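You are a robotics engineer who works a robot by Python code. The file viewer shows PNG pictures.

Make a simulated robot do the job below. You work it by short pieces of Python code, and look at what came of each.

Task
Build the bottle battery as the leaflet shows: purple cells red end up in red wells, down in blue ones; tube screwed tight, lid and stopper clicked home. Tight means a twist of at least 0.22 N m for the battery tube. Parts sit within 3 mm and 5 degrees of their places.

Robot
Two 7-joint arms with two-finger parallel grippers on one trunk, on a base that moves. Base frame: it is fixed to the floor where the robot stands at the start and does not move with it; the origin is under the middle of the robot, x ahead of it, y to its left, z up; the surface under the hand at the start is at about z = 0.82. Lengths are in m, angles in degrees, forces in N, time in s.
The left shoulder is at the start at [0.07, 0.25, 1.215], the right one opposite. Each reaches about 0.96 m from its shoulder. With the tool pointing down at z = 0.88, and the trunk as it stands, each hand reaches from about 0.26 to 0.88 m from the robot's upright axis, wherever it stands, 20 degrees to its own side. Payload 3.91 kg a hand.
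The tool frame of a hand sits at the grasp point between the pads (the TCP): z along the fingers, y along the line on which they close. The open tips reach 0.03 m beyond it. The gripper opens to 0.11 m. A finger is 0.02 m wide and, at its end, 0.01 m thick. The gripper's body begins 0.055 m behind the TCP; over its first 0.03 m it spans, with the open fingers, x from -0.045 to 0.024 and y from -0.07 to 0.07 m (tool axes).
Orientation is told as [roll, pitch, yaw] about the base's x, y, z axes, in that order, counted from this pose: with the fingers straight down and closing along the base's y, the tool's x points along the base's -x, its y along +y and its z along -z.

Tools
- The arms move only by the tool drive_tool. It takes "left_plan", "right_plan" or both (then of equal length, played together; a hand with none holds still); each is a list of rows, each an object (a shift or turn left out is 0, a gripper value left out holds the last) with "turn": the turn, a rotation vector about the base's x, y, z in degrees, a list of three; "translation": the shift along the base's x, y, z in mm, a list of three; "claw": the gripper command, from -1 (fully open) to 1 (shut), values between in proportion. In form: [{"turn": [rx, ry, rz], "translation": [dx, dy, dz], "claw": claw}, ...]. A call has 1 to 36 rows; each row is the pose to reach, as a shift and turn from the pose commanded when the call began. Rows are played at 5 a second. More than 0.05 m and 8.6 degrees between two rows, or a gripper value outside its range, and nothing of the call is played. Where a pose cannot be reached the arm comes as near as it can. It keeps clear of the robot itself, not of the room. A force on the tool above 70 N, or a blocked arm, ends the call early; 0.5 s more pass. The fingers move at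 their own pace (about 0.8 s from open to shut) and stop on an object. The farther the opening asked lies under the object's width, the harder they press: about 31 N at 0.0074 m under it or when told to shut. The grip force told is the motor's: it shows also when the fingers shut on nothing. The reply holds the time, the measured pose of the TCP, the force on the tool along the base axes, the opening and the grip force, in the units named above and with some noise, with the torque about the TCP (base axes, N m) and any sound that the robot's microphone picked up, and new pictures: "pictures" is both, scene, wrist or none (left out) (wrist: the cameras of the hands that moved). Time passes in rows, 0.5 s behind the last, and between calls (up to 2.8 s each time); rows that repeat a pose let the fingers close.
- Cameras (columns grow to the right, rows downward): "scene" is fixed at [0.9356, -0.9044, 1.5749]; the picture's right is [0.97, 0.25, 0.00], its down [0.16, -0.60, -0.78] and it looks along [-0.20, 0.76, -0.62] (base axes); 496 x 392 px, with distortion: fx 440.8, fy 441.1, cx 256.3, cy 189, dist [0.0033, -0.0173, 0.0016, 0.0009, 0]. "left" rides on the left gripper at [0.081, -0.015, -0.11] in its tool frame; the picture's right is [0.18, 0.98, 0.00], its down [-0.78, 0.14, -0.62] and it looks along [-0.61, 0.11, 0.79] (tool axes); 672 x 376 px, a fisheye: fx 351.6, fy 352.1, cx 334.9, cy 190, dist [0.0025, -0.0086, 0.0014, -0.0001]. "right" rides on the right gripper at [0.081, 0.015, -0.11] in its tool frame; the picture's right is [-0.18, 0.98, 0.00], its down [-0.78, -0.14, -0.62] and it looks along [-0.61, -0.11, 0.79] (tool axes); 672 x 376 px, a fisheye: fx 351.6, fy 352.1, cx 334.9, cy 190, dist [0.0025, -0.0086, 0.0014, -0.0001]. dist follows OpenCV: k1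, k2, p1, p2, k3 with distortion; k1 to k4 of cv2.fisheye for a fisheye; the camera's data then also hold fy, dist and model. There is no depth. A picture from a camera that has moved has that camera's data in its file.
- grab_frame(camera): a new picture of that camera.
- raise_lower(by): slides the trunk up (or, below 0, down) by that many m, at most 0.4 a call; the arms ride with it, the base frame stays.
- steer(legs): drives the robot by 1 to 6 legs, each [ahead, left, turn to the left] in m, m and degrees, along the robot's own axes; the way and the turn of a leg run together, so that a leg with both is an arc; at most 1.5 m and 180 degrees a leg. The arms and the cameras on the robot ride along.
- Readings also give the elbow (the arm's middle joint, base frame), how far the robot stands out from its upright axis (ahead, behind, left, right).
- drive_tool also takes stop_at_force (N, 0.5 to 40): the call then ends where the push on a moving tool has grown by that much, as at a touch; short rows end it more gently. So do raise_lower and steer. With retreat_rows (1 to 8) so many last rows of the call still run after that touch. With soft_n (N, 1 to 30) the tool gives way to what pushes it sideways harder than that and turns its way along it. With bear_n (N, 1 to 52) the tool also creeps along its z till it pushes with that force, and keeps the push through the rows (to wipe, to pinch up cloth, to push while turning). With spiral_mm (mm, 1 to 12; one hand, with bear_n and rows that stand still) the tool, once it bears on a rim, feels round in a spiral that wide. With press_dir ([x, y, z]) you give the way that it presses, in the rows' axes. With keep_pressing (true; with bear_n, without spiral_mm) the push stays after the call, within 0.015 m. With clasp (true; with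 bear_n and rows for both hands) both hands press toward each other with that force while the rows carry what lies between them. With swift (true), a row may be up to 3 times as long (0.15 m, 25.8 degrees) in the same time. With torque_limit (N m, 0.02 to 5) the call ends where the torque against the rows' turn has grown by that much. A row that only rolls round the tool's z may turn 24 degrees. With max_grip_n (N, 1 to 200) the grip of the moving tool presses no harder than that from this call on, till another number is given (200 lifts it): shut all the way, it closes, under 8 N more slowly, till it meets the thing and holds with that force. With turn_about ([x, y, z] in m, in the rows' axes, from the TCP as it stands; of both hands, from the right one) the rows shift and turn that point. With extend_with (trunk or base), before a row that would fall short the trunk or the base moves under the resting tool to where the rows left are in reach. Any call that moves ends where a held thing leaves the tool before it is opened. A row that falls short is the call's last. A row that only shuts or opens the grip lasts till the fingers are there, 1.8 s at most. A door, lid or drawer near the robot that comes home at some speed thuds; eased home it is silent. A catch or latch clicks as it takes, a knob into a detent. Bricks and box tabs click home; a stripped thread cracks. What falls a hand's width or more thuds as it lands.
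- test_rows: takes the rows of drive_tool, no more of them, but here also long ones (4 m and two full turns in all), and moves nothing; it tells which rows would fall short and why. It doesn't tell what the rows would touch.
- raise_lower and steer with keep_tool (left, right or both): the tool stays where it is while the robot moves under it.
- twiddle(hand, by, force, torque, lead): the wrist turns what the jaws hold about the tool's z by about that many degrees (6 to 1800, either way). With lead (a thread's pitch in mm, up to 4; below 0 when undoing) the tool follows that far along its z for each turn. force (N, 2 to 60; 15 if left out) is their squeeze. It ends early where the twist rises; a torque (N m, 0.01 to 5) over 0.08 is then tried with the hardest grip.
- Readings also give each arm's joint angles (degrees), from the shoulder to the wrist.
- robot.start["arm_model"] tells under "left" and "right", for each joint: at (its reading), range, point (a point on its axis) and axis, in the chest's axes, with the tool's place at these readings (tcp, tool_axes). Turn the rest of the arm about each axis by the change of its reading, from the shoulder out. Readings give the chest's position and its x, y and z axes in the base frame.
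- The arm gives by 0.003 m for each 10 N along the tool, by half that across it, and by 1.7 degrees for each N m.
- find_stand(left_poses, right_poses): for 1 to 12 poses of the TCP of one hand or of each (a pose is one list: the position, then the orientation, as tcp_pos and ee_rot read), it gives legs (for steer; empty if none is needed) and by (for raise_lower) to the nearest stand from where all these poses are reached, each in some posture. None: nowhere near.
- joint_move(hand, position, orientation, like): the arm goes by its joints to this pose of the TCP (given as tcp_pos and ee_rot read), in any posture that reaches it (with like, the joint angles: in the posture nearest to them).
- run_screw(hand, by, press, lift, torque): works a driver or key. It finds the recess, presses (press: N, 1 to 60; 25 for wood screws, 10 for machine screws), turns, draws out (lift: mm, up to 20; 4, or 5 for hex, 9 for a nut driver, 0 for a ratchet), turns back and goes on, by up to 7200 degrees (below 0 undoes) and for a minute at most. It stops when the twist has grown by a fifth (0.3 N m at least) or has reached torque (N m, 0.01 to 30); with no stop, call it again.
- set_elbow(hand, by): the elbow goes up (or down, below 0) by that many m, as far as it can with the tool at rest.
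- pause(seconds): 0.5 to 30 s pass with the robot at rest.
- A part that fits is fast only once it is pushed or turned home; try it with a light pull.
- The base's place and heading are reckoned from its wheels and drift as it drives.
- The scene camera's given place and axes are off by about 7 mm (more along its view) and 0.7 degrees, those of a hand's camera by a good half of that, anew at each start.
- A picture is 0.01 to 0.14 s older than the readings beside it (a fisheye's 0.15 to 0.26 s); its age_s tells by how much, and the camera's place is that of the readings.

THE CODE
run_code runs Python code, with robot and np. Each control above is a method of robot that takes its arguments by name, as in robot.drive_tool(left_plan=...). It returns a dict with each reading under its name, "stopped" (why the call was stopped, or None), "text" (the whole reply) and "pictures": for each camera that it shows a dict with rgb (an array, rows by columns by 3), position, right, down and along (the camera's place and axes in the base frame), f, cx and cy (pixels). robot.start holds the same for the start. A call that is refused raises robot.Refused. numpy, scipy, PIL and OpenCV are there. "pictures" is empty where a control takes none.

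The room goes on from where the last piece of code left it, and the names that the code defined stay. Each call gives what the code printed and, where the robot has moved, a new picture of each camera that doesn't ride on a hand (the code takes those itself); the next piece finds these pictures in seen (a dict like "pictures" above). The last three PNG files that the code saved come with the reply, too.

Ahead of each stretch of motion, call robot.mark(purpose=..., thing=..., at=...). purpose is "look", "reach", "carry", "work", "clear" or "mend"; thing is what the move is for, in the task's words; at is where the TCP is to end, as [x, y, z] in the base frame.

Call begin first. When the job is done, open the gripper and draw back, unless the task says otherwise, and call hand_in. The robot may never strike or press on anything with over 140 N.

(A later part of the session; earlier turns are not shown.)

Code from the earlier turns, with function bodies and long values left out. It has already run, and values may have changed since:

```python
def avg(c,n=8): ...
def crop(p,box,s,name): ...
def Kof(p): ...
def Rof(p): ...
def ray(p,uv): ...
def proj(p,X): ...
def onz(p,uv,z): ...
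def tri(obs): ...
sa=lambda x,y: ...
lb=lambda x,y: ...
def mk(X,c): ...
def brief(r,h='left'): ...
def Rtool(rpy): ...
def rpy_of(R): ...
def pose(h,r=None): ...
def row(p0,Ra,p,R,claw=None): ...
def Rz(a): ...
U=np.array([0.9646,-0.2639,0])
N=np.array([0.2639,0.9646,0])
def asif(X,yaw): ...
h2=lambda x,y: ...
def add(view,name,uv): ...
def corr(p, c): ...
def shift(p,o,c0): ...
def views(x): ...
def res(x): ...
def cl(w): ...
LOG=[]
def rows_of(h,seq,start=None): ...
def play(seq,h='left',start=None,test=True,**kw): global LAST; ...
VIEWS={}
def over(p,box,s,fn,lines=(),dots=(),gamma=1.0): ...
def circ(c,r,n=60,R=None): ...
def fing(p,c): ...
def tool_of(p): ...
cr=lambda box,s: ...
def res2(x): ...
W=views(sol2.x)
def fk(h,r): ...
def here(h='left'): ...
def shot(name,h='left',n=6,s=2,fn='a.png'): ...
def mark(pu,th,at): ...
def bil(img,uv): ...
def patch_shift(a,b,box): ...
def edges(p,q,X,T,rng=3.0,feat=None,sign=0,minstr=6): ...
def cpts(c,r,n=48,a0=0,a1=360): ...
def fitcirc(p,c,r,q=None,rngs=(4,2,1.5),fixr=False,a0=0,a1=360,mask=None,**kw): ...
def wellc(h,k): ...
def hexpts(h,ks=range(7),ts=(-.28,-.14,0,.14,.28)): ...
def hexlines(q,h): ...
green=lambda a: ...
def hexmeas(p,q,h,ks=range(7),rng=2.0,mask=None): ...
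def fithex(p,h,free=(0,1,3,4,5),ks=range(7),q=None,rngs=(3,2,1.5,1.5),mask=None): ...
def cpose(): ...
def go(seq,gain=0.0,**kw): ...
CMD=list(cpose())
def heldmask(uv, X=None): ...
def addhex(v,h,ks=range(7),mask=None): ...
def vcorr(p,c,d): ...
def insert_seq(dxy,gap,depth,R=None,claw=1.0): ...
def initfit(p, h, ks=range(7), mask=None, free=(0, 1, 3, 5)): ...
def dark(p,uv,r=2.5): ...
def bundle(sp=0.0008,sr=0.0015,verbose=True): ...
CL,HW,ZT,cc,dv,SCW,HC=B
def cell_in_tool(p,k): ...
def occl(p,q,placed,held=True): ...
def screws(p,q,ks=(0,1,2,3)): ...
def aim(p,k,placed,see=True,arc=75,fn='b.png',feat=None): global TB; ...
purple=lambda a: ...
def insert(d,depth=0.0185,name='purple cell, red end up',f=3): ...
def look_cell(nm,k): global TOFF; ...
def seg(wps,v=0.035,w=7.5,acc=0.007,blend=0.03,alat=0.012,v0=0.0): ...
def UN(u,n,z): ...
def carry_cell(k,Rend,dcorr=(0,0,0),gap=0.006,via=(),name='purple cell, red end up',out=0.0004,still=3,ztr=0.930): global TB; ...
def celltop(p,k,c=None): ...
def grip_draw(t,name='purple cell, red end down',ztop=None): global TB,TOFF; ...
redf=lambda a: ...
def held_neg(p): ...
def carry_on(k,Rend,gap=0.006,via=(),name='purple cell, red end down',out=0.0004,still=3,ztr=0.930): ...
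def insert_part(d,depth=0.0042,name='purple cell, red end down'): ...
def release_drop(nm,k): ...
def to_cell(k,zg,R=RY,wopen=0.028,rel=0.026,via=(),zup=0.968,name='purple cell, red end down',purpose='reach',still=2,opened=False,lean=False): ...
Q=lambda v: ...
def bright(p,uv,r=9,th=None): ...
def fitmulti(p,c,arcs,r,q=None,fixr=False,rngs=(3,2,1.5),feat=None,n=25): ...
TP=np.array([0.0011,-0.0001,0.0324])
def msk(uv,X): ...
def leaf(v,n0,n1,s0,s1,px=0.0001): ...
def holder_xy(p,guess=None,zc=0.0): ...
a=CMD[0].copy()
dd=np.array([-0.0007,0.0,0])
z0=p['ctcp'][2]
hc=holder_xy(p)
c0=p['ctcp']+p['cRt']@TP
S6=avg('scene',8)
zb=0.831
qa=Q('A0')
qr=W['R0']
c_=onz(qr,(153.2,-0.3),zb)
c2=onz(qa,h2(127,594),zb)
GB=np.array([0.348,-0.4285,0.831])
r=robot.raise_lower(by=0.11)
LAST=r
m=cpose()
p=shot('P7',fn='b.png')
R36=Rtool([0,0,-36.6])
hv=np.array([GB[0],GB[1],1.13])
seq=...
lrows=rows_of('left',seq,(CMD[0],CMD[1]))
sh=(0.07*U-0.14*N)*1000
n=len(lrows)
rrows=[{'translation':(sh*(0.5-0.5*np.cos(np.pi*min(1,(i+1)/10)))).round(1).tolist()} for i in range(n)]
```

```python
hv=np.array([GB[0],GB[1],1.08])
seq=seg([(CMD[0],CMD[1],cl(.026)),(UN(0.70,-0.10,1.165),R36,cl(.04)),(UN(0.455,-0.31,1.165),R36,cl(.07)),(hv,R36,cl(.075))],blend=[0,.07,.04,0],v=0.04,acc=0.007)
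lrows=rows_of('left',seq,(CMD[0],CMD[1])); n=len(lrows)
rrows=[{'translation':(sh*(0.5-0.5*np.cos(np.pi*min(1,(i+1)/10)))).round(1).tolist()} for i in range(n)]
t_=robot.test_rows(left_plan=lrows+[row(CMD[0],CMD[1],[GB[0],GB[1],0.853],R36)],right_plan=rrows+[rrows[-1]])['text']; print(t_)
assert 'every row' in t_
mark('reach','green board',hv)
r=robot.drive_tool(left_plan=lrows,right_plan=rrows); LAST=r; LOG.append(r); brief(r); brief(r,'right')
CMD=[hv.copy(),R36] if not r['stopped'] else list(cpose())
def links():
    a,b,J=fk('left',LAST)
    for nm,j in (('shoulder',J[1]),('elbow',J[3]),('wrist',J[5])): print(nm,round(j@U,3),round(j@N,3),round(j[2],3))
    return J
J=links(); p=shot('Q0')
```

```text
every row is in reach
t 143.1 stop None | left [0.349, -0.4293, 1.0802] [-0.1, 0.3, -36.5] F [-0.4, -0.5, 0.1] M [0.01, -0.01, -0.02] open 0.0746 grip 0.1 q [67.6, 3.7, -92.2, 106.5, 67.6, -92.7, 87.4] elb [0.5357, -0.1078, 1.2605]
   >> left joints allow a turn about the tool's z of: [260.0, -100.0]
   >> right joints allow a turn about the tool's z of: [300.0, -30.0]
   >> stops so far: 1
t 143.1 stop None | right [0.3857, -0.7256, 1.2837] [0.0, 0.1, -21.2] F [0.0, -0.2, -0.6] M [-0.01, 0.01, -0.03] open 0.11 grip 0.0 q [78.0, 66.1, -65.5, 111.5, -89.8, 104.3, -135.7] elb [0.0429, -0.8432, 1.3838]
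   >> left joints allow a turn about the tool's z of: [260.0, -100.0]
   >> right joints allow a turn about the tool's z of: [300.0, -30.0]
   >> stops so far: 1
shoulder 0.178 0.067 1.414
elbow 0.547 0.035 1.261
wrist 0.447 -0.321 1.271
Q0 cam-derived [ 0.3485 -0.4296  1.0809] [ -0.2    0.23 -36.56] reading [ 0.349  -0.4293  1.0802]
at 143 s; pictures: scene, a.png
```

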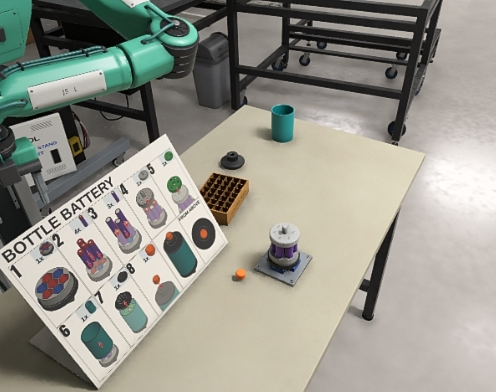

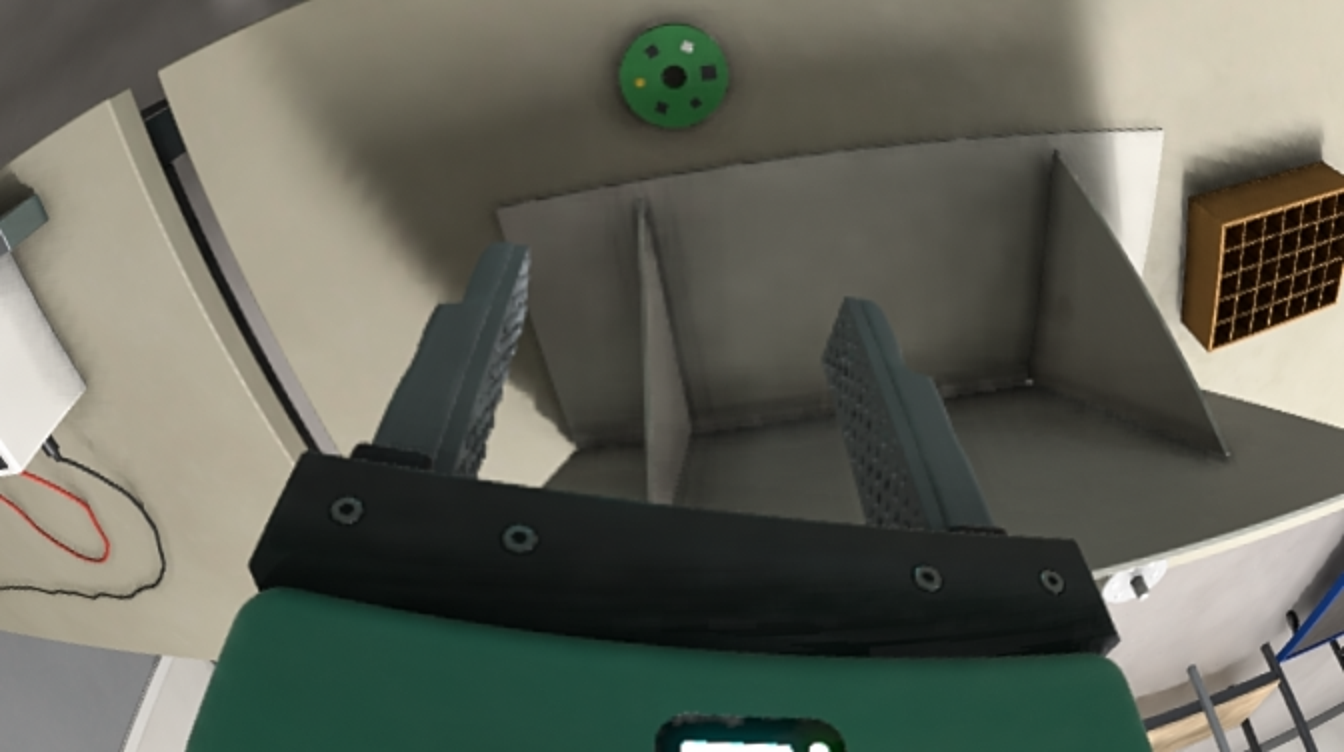

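```python
p=VIEWS['Q0']; q=corr(p,CL)
gf=lambda a:a[...,1:2]-a[...,0:1]
cG,rG,e,uv=fitcirc(p,onz(q,h2(674,76),0.831),0.0275,feat=gf); print(cG,rG,e)
mark('reach','green board',[cG[0],cG[1],0.89])
r=robot.set_elbow(hand='left',by=0.09); LAST=r; brief(r); J=links()
hv=np.array([cG[0],cG[1],0.895])
seq=seg([(CMD[0],CMD[1],cl(.075)),(hv,R36,cl(.072))],v=0.03,acc=0.005); seq+=[seq[-1]]*2
r=go(seq); J=links(); p=shot('Q1')
```

```text
[ 0.3437 -0.4293  0.831 ] 0.027805547821781476 0.08258328448875439
t 144.3 stop None | left [0.3495, -0.4295, 1.0798] [0.1, 0.2, -36.5] F [-0.1, -0.2, -0.2] M [0.0, 0.02, 0.01] open 0.0746 grip 0.0 q [82.0, 1.5, -104.5, 106.6, 77.9, -78.4, 92.1] elb [0.5549, -0.1324, 1.3488]
   >> stops so far: 1
shoulder 0.178 0.067 1.412
elbow 0.571 0.017 1.351
wrist 0.446 -0.323 1.272
15 rows; err mm [ 0.9 -1.1  0. ]
t 147.3 stop None | left [0.3446, -0.4304, 0.895] [0.2, 0.3, -36.5] F [-0.1, 0.1, -1.0] M [0.0, 0.02, -0.03] open 0.0719 grip 0.1 q [66.8, -2.2, -117.3, 89.9, 64.6, -65.9, 88.0] elb [0.5166, -0.1409, 1.2444]
   >> left joints allow a turn about the tool's z of: [260.0, -130.0]
   >> stops so far: 1
  C err mm [ 2.3 -0.7  0.1] deg [0.24 0.18 0.13]
shoulder 0.178 0.067 1.412
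elbow 0.536 -0.003 1.246
wrist 0.443 -0.325 1.087
Q1 cam-derived [ 0.346  -0.4299  0.8951] [  0.08   0.28 -36.47] reading [ 0.3446 -0.4304  0.895 ]
at 147 s; pictures: scene, a.png
```

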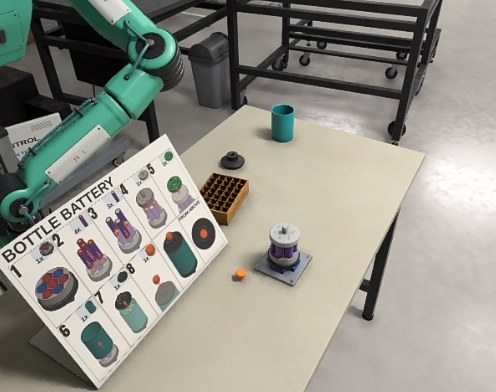

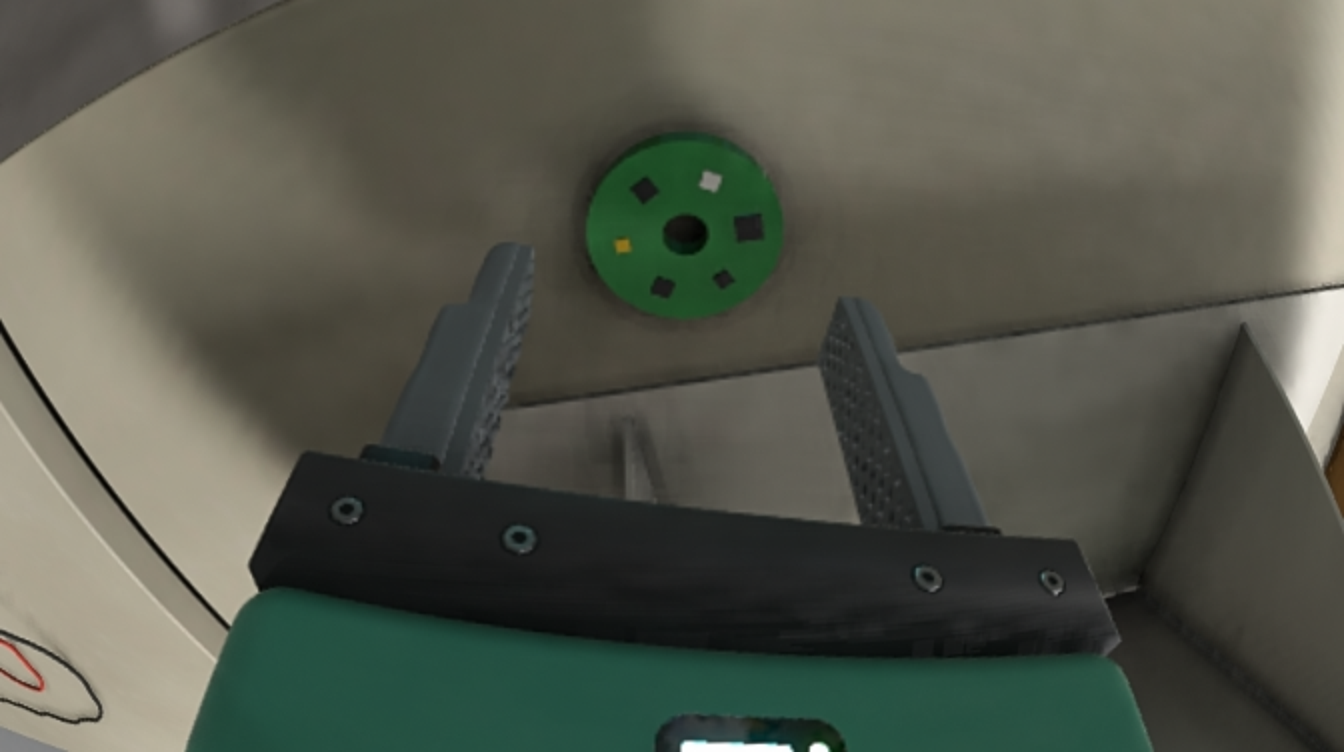

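```python
p=VIEWS['Q1']; q=corr(p,CL); xa=180-36.5
for z in(0.828,0.830,0.832):
    c1,r1,e1,_=fitcirc(p,onz(q,h2(685,230),z),0.0277,feat=gf,a0=xa+70,a1=xa+290); c0_,r0,e0,_=fitcirc(VIEWS['Q0'],[*cG[:2],z],0.0277,feat=gf,a0=xa+70,a1=xa+290,rngs=(2,1.5)); print(z,c1,round(r1,5),c0_,round(r0,5))
ZG=0.8302
cG,rG,e,_=fitcirc(p,onz(q,h2(685,230),ZG),0.0277,feat=gf,a0=xa+70,a1=xa+290)
ch,rh,e,_=fitcirc(p,cG,0.0066,rngs=(2,1.5),a0=xa-100,a1=xa+100); print('hole',ch,rh)
for nm,uv in dict(small=(723.5,279),big=(748.5,227),white=(710.5,181),med=(644.5,190),gold=(622.5,245),chip=(662.5,287.5)).items():
    X=onz(q,h2(*uv),ZG+.001)-cG; print(nm,np.hypot(*X[:2]).round(4),(np.degrees(np.arctan2(X[1],X[0]))%360).round(1))
print('in tool',p['cRt'].T@(cG-p['ctcp']))
```

```text
0.828 [ 0.346  -0.4286  0.828 ] 0.02793 [ 0.3444 -0.4296  0.828 ] 0.02797
0.83 [ 0.3451 -0.4282  0.83  ] 0.02762 [ 0.344  -0.4294  0.83  ] 0.02781
0.832 [ 0.3442 -0.4278  0.832 ] 0.02731 [ 0.3436 -0.4293  0.832 ] 0.02766
hole [ 0.3451 -0.4282  0.8302] 0.006354115830492864
small 0.0175 13.4
big 0.0177 74.0
white 0.0179 132.4
med 0.0179 192.1
gold 0.0177 252.1
chip 0.0176 312.5
in tool [0.0015 0.0007 0.0649]
at 147 s; pictures: none, as the robot has not moved
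```

```python
m=cpose(); g=CMD[0]+(np.array([cG[0],cG[1],0.8532])-m[0])
Rg=Rtool([-0.08,-0.25,-36.6])
mark('reach','green board',g)
seq=seg([(CMD[0],CMD[1],cl(.072)),(g,Rg,cl(.065))],v=0.015,acc=0.004)+[(g,Rg,cl(.065)),(g,Rg,1.0)]
r=go(seq); J=links(); p=shot('Q2')
cG2,rG2,e,_=fitcirc(p,cG,0.0276,feat=gf,a0=xa+125,a1=xa+235,fixr=True); ch,rh,e,_=fitcirc(p,cG2,0.0064,rngs=(2,1.5),a0=xa-100,a1=xa+100)
print(cG2,ch,rh,p['cRt'].T@(ch-p['ctcp']))
```

```text
9 rows; err mm [-0.8 -1.  -1. ]
t 149.8 stop None | left [0.3419, -0.4285, 0.8521] [0.1, 0.1, -36.4] F [0.7, 0.3, 0.1] M [0.01, -0.02, 0.0] open 0.0538 grip 30.9 q [63.1, -3.1, -119.6, 84.8, 62.3, -62.8, 86.8] elb [0.5041, -0.1446, 1.2218]
   >> left joints allow a turn about the tool's z of: [260.0, -130.0]
   >> stops so far: 1
  C err mm [-0.1 -0.6 -0.9] deg [0.28 0.16 0.09]
shoulder 0.178 0.067 1.412
elbow 0.523 -0.008 1.223
wrist 0.441 -0.322 1.044
Q2 cam-derived [ 0.3426 -0.4281  0.8522] [  0.05   0.04 -36.51] reading [ 0.3419 -0.4285  0.8521]
[ 0.3417 -0.4277  0.8302] [ 0.3419 -0.4278  0.8302] 0.006266669861529952 [ 0.0007 -0.0002  0.022 ]
at 150 s; pictures: scene, a.png
```

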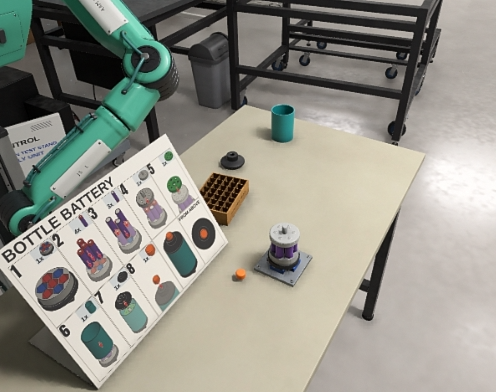

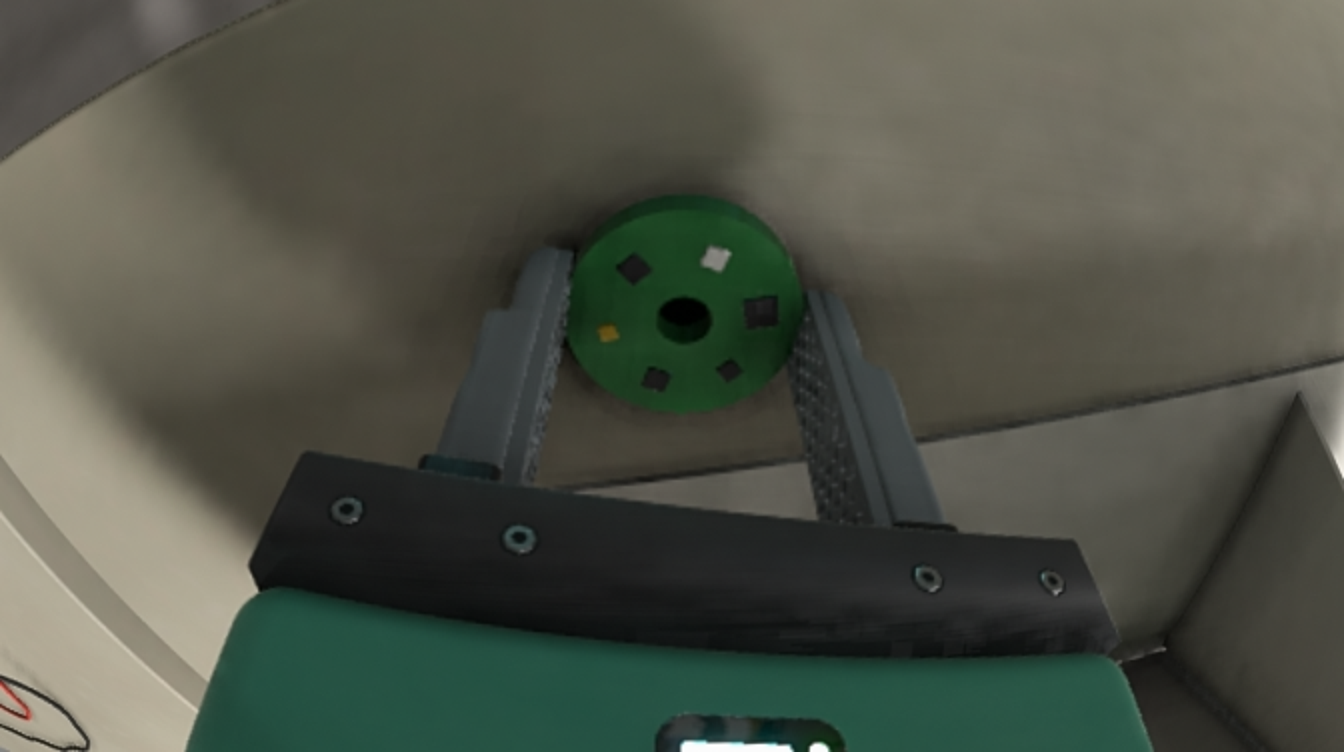

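```python
TG=np.array([0.0007,-0.0001,0.022]); Rh=Rz(1.3)@Rtool([0,0,-36.5])
a=CMD[0].copy(); hv=np.array([0.8093,-0.2357,0.9352+0.005+0.0097])-Rh@TG
mark('carry','green board',hv)
seq=seg([(a,CMD[1],1.0),([a[0],a[1],1.165],Rg,1.0),(UN(0.66,-0.13,1.165),Rh,1.0),([hv[0],hv[1],1.03],Rh,1.0),(hv,Rh,1.0)],blend=[0,.08,.07,.04,0],v=0.04,acc=0.007); seq+=[seq[-1]]*3
print(len(seq),[(round(x[0]@U,3),round(x[0][2],3)) for x in seq if 0.47<x[0]@U<0.66])
r=go(seq); p=shot('Q3'); J=links()
hc=holder_xy(p)
```

```text
32 [(np.float64(0.478), np.float64(1.16)), (np.float64(0.503), np.float64(1.165)), (np.float64(0.533), np.float64(1.165)), (np.float64(0.562), np.float64(1.165)), (np.float64(0.592), np.float64(1.165)), (np.float64(0.621), np.float64(1.164)), (np.float64(0.652), np.float64(1.158))]
32 rows; err mm [ 0.2 -0.9 -1.4]
t 156.3 stop None | left [0.8101, -0.2369, 0.9705] [0.1, 0.1, -35.1] F [-0.4, 0.4, -0.7] M [-0.02, -0.01, -0.01] open 0.0538 grip 30.7 q [73.8, 23.1, -100.3, 51.3, 88.2, -67.7, 16.0] elb [0.5767, 0.0194, 1.3047]
   >> left joints allow a turn about the tool's z of: [180.0, -150.0]
   >> stops so far: 1
  C err mm [ 1.3 -0.8 -1.1] deg [ 0.01 -0.08  0.06]
Q3 cam-derived [ 0.8112 -0.2368  0.9708] [  0.06  -0.06 -35.14] reading [ 0.8101 -0.2369  0.9705]
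shoulder 0.18 0.067 1.412
elbow 0.552 0.168 1.304
wrist 0.842 -0.015 1.163
holder by screws [ 0.8105 -0.2362] 2 by drum [ 0.8102 -0.2359] 0.09
at 156 s; pictures: scene, a.png
```

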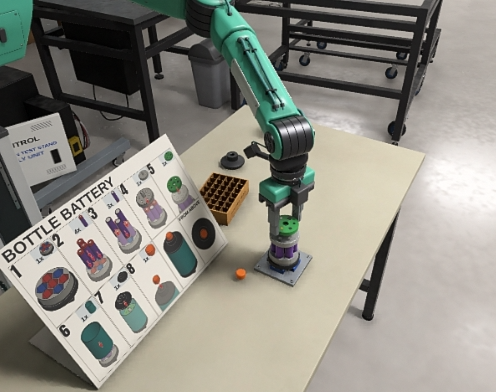

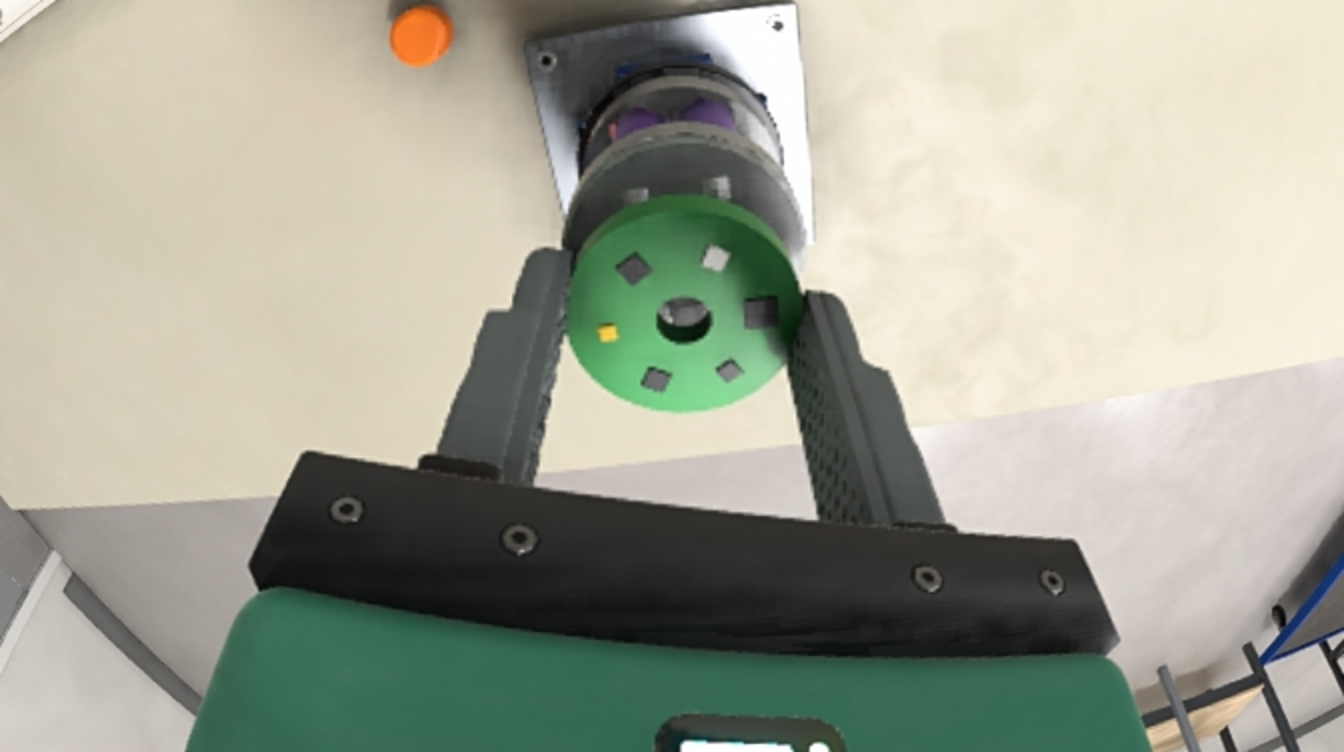

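```python
p=VIEWS['Q3']; q=corr(p,CL); xa=180-35.1; ZP=0.9195
cP,rP,e,uv=fitmulti(p,[*hc,ZP],[(-.012,0,xa-45,xa+45),(-.001,0,xa+70,xa+88),(-.001,0,xa-88,xa-70)],0.0326,fixr=True,rngs=(2,1.5,1.2)); print('plate',cP,e)
zg=(p['ctcp']+p['cRt']@TG)
cG2,rG2,e,_=fitcirc(p,zg,0.0276,feat=gf,a0=xa+115,a1=xa+245,fixr=True,rngs=(2,1.5)); ch,rh,e2,_=fitcirc(p,cG2,0.0064,rngs=(2,1.5),feat=gf)
cGb,_,e3,_=fitcirc(p,cG2-[0,0,.0097],0.0276,feat=gf,a0=xa-60,a1=xa+60,fixr=True,rngs=(2,1.5))
print('board',cG2,'hole',ch,rh,'lower rim',cGb,'off mm',(cP-ch)[:2]*1000)
over(p,(270,40,415,210),8,'b.png',[(proj(q,circ(cP-[0,0,.012],.0326)),'red'),(proj(q,circ(cP-[0,0,.001],.0326)),'cyan'),(proj(q,circ(cP+[0,0,.016],.006)),'red'),(proj(q,circ(ch,rh)),'cyan'),(proj(q,circ(ch-[0,0,.0097],rh)),'yellow')],dots=[(uv,'yellow')],gamma=.7)
```

```text
plate [ 0.8095 -0.2353  0.9195] 0.1607583435801127
board [ 0.8103 -0.2365  0.9488] hole [ 0.8106 -0.2366  0.9488] 0.006316547951407262 lower rim [ 0.8112 -0.2369  0.9391] off mm [-1.0906  1.3248]
at 156 s; pictures: b.png
```

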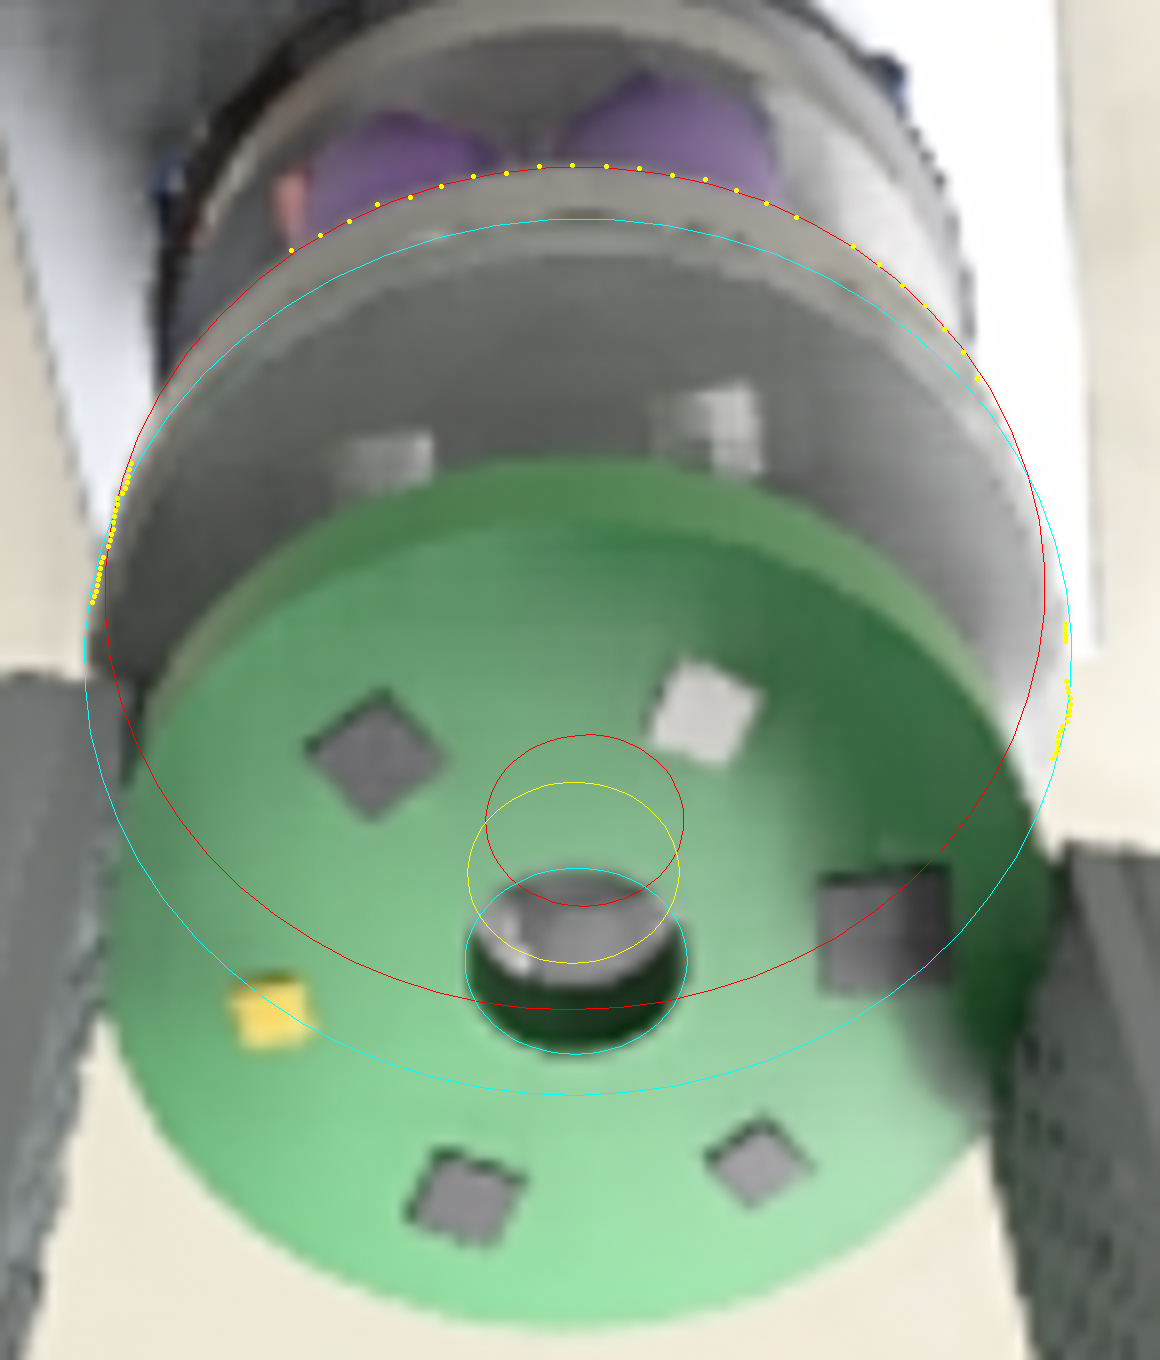

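```python
def board_off(p,fn='b.png'):
    q=corr(p,CL); xa=np.degrees(np.arctan2(p['cRt'][1,0],p['cRt'][0,0])); hc=holder_xy(p)
    cP,rP,e,uv=fitmulti(p,[*(hc+[-.0006,.0005]),ZP],[(-.012,0,xa-45,xa+45),(-.001,0,xa+70,xa+85),(-.001,0,xa-85,xa-70)],0.0326,fixr=True,rngs=(2,1.5,1.2))
    ch,rh,e2,_=fitcirc(p,p['ctcp']+p['cRt']@TG,0.0064,rngs=(2,1.5),feat=gf); d=(cP-ch)[:2]
    print('plate',cP,round(e,2),'hole',ch,round(rh,5),'tool',p['cRt'].T@(ch-p['ctcp']),'off mm',d*1000,'gap to post mm',(ch[2]-.008-ZP-.016)*1000)
    over(p,(300,110,385,190),12,fn,[(proj(q,circ(cP+[0,0,.016],.006)),'red'),(proj(q,circ(ch,rh)),'cyan'),(proj(q,circ(ch-[0,0,.008],rh)),'yellow')],gamma=.7)
    return d
TG=np.array([-0.0005,-0.0001,0.024]); d=board_off(p,None)
a=CMD[0].copy(); dd=np.array([*d,0])*0.9
mark('carry','green board',a+dd-[0,0,.002])
r=go([(a+dd*.7-[0,0,.001],CMD[1],1.0)]+[(a+dd-[0,0,.002],CMD[1],1.0)]*3,test=False)
p=shot('Q4',fn=None); d=board_off(p)
```

```text
holder by screws [ 0.8105 -0.2362] 2 by drum [ 0.8102 -0.2359] 0.09
plate [ 0.8095 -0.2353  0.9195] 0.13 hole [ 0.8118 -0.2371  0.9468] 0.00641 tool [-0.0006  0.0001  0.024 ] off mm [-2.2864  1.8348] gap to post mm 3.3018972268508278
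4 rows; err mm [ 1.8 -1.1 -1.2]
t 157.3 stop None | left [0.8097, -0.2355, 0.9687] [0.1, 0.1, -35.1] F [0.0, 0.1, -1.2] M [-0.01, -0.02, -0.04] open 0.0538 grip 30.8 q [73.7, 23.5, -100.3, 52.0, 88.0, -67.5, 16.4] elb [0.5773, 0.0218, 1.3017]
   >> left joints allow a turn about the tool's z of: [180.0, -150.0]
   >> stops so far: 1
  C err mm [ 1.3 -0.8 -1.3] deg [ 0.15 -0.07  0.07]
Q4 cam-derived [ 0.8092 -0.2351  0.9686] [  0.16   0.03 -35.13] reading [ 0.8097 -0.2355  0.9687]
holder by screws [ 0.8108 -0.2367] 2 by drum [ 0.8103 -0.2361] 0.08
plate [ 0.8096 -0.2357  0.9195] 0.12 hole [ 0.8098 -0.2354  0.9446] 0.00642 tool [-0.0006  0.0001  0.024 ] off mm [-0.222  -0.2708] gap to post mm 1.0971490362581409
at 157 s; pictures: scene, b.png
```

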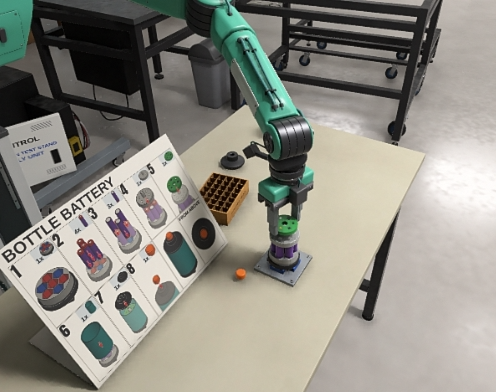

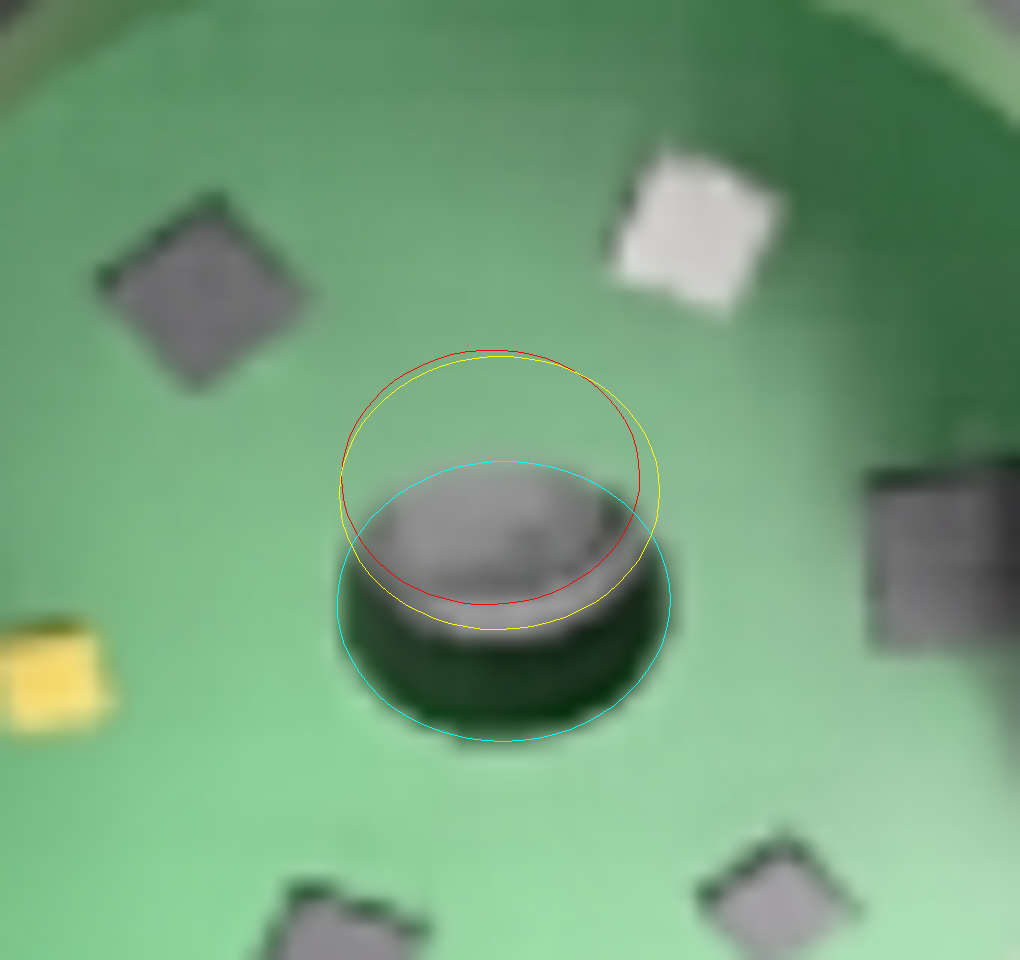

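```python
a=CMD[0].copy(); dd=np.array([*d,0]); z0=p['ctcp'][2]
seq=[(a+dd-[0,0,z],CMD[1],1.0) for z in (.0008,.002,.0035,.0055,.0085,.0115,.014,.0157,.0172,.0187,.020)]
mark('carry','green board',a+dd-[0,0,.017])
r=go(seq,stop_at_force=3); p=shot('Q5'); print('down',z0-p['ctcp'][2],'board bottom z',p['ctcp'][2]-.032)
S6=avg('scene',8); over(S6,(255,200,315,285),14,'b.png')
```

```text
11 rows; err mm [ 1.2 -0.7  1. ]
t 160.2 stop stopped in row 11 (left hand): the force on the tool changed by as much as was asked; the commanded pose now lies on the row's line, as far along as the tool got | left [0.8088, -0.2353, 0.9509] [0.2, 0.2, -35.1] F [-0.1, 1.0, 1.0] M [0.01, -0.01, -0.01] open 0.0538 grip 30.9 q [72.0, 22.3, -99.9, 49.4, 87.5, -66.5, 15.3] elb [0.575, 0.0166, 1.2925]
   >> left joints allow a turn about the tool's z of: [180.0, -150.0]
   >> stops so far: 1
   >> stopped in row 11 (left hand): the force on the tool changed by as much as was asked; the commanded pose now lies on the row's line, as far along as the tool got
Q5 cam-derived [ 0.8085 -0.2351  0.9523] [  0.17   0.17 -35.15] reading [ 0.8088 -0.2353  0.9509]
down 0.01629372550304853 board bottom z 0.9203038871962288
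at 160 s; pictures: scene, a.png, b.png
```

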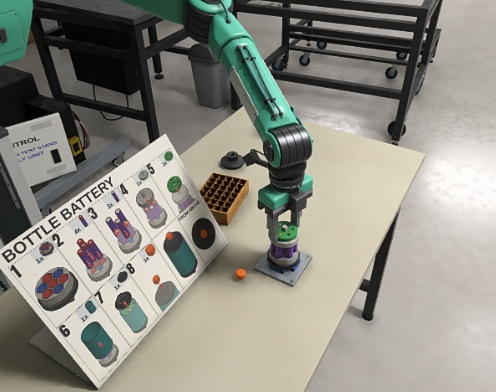

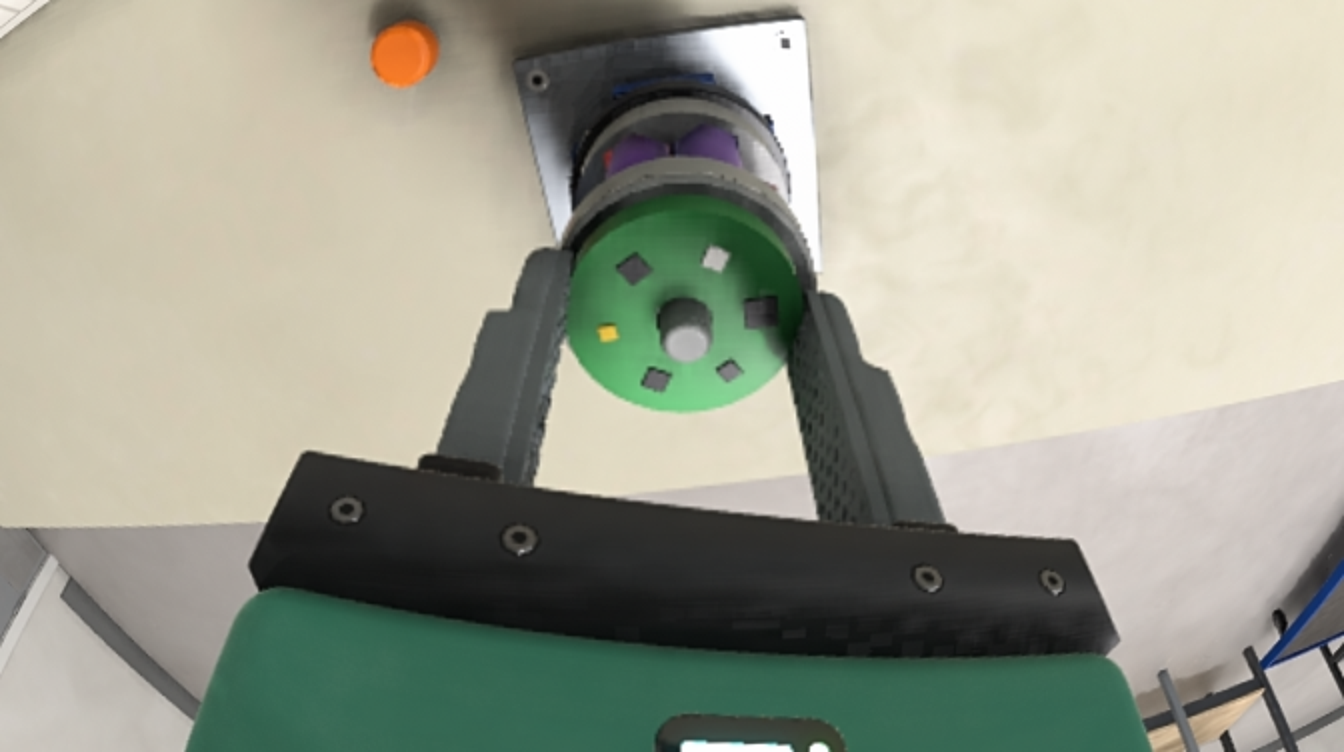

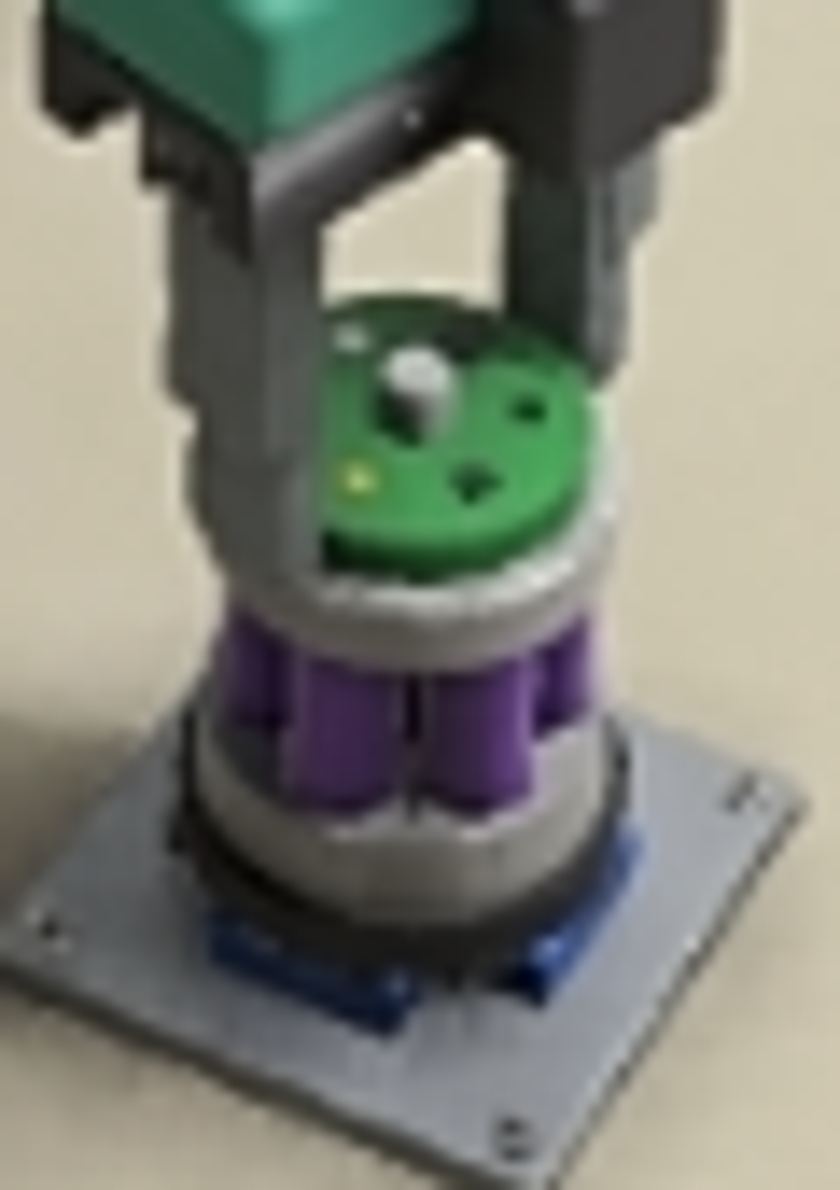

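```python
TU=np.array([0.693,0.308,0.918]); R100=Rtool([0,0,105])
a=CMD[0].copy(); hv=np.array([TU[0],TU[1],0.968])
mark('reach','tube',hv)
seq=[(a,CMD[1],cl(.066))]+seg([(a,CMD[1],cl(.066)),(a+[0,0,.045],CMD[1],cl(.068)),([(a[0]+hv[0])/2,0.03,1.005],Rtool([0,0,35]),cl(.09)),([hv[0],hv[1],1.0],R100,cl(.10)),(hv,R100,cl(.10))],blend=[0,.02,.1,.03,0],v=0.04,w=8,acc=0.007); seq+=[seq[-1]]*3
r=go(seq); p=shot('T0')
S7=avg('scene',8); over(S7,(255,200,315,285),14,'b.png')
```

```text
31 rows; err mm [ 0.8  0.2 -0.5]
t 167.4 stop None | left [0.6938, 0.3082, 0.9675] [0.0, -0.1, 105.1] F [-0.1, 0.9, 0.1] M [0.02, 0.0, -0.04] open 0.0998 grip 0.0 q [61.6, 81.7, -98.3, 76.1, 95.3, -53.6, 119.3] elb [0.3906, 0.3625, 1.3774]
   >> left joints allow a turn about the tool's z of: [290.0, -50.0]
   >> stops so far: 1
  C err mm [-0.5  0.7 -1.4] deg [0.14 0.09 0.  ]
T0 cam-derived [0.6925 0.3087 0.9666] [  0.05  -0.16 105.  ] reading [0.6938 0.3082 0.9675]
at 167 s; pictures: scene, a.png, b.png
```

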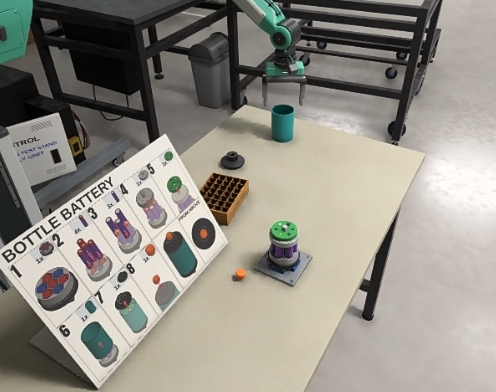

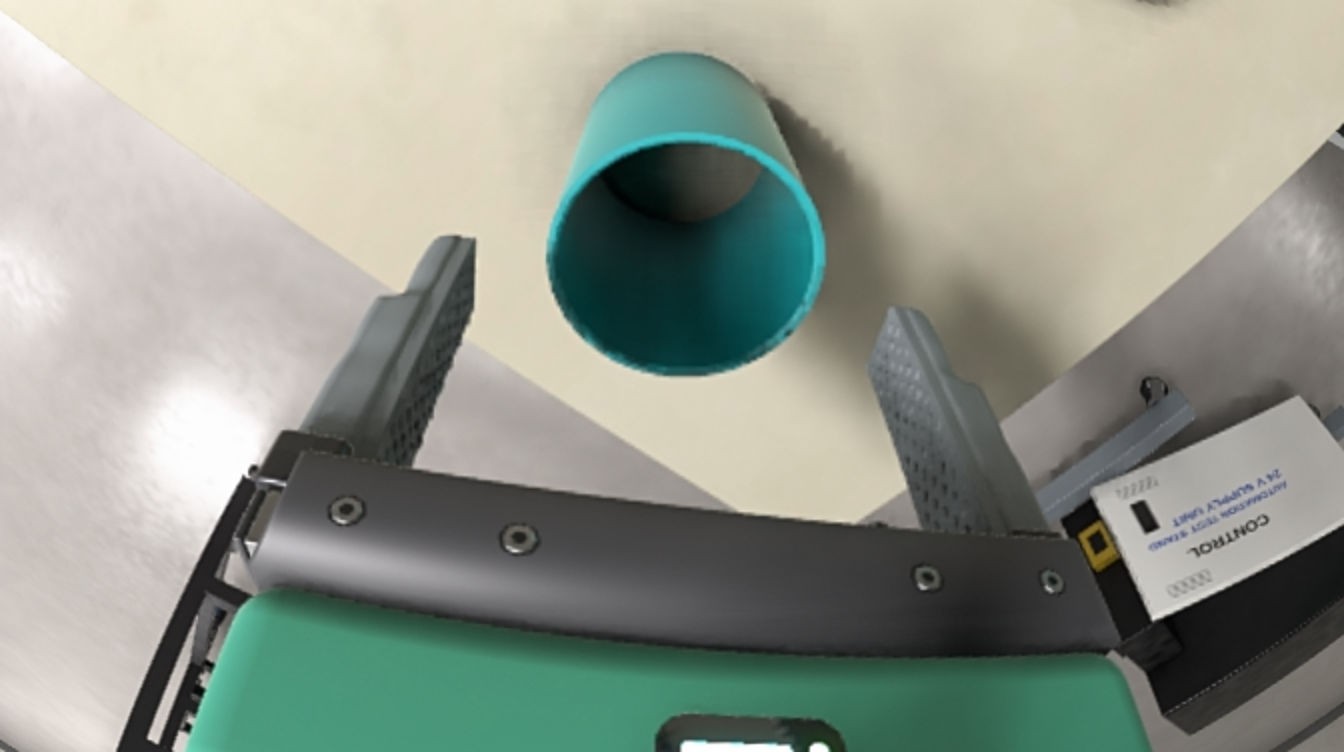

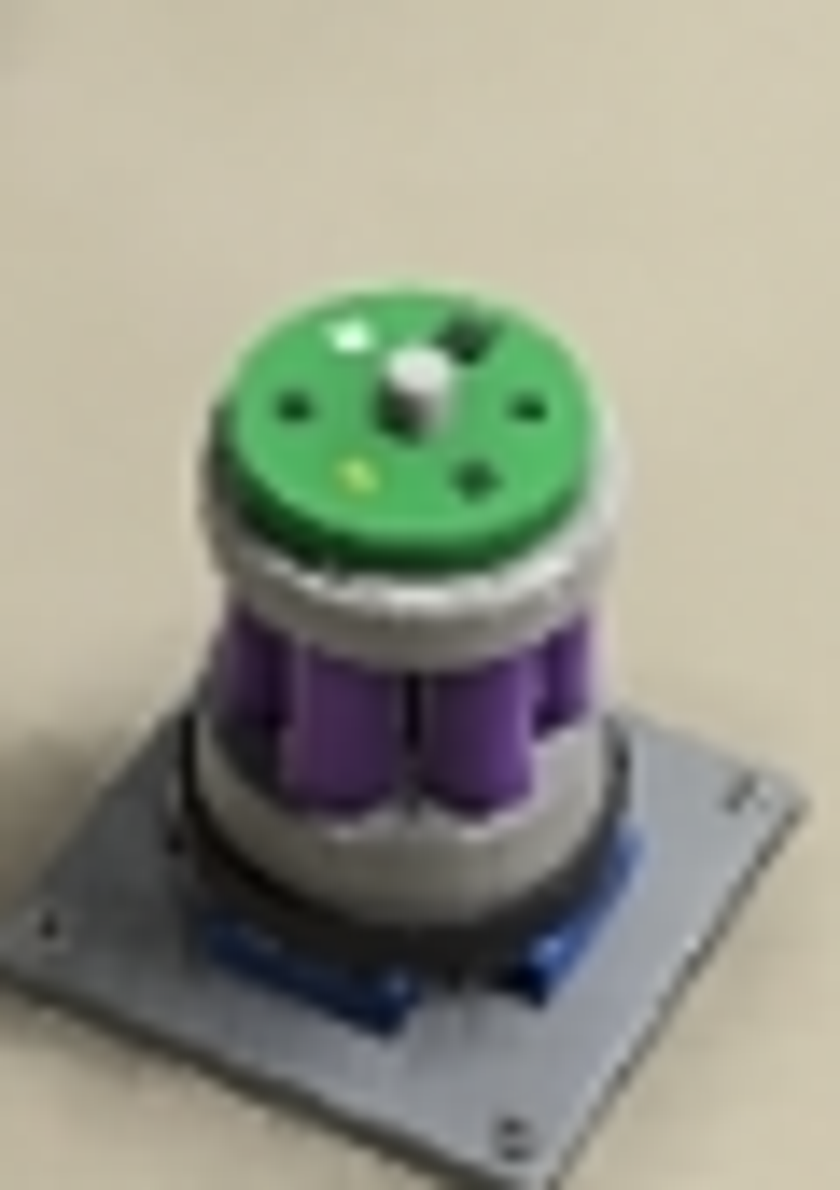

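```python
p=VIEWS['T0']; q=corr(p,CL); xa=285; teal=lambda a:a[...,1:2]-a[...,0:1]
ZTAB=0.8205
cb,rb,e,uvb=fitcirc(p,[0.693,0.308,ZTAB],0.0365,a0=xa-65,a1=xa+65,rngs=(6,3,1.5),feat=teal); print('bottom',cb,rb,e)
for z in(0.916,0.920,0.924):
    co,ro,e,uvo=fitcirc(p,onz(q,h2(686,262),z),0.037,a0=xa+75,a1=xa+285,rngs=(6,3,1.5),feat=teal)
    ci,ri,e2,uvi=fitcirc(p,co,ro-0.003,a0=xa-100,a1=xa+100,rngs=(2.5,1.5),feat=green); print(z,co,round(ro,5),round(e,2),ci,round(ri,5),round(e2,2))
cbi,rbi,e,uvbi=fitcirc(p,cb,0.034,a0=xa+135,a1=xa+225,rngs=(3,1.5),fixr=True,minstr=3); print('bottom inner',cbi,e)
over(p,(260,15,425,200),7,'b.png',[(proj(q,circ(cb,rb)),'red'),(proj(q,circ(co,ro)),'red'),(proj(q,circ(ci,ri)),'yellow')],dots=[(uvb,'yellow'),(uvbi,'yellow')],gamma=.7)
```

```text
bottom [0.6924 0.3078 0.8205] 0.035757324145285395 0.051623026098290836
0.916 [0.6912 0.309  0.916 ] 0.03679 0.09 [0.6916 0.309  0.916 ] 0.03416 0.09
0.92 [0.6922 0.3071 0.92  ] 0.03589 0.09 [0.6926 0.3071 0.92  ] 0.03335 0.09
0.924 [0.6933 0.3052 0.924 ] 0.03498 0.07 [0.6936 0.3052 0.924 ] 0.0325 0.09
bottom inner [0.6923 0.3076 0.8205] 0.11302891150154551
at 167 s; pictures: b.png
```

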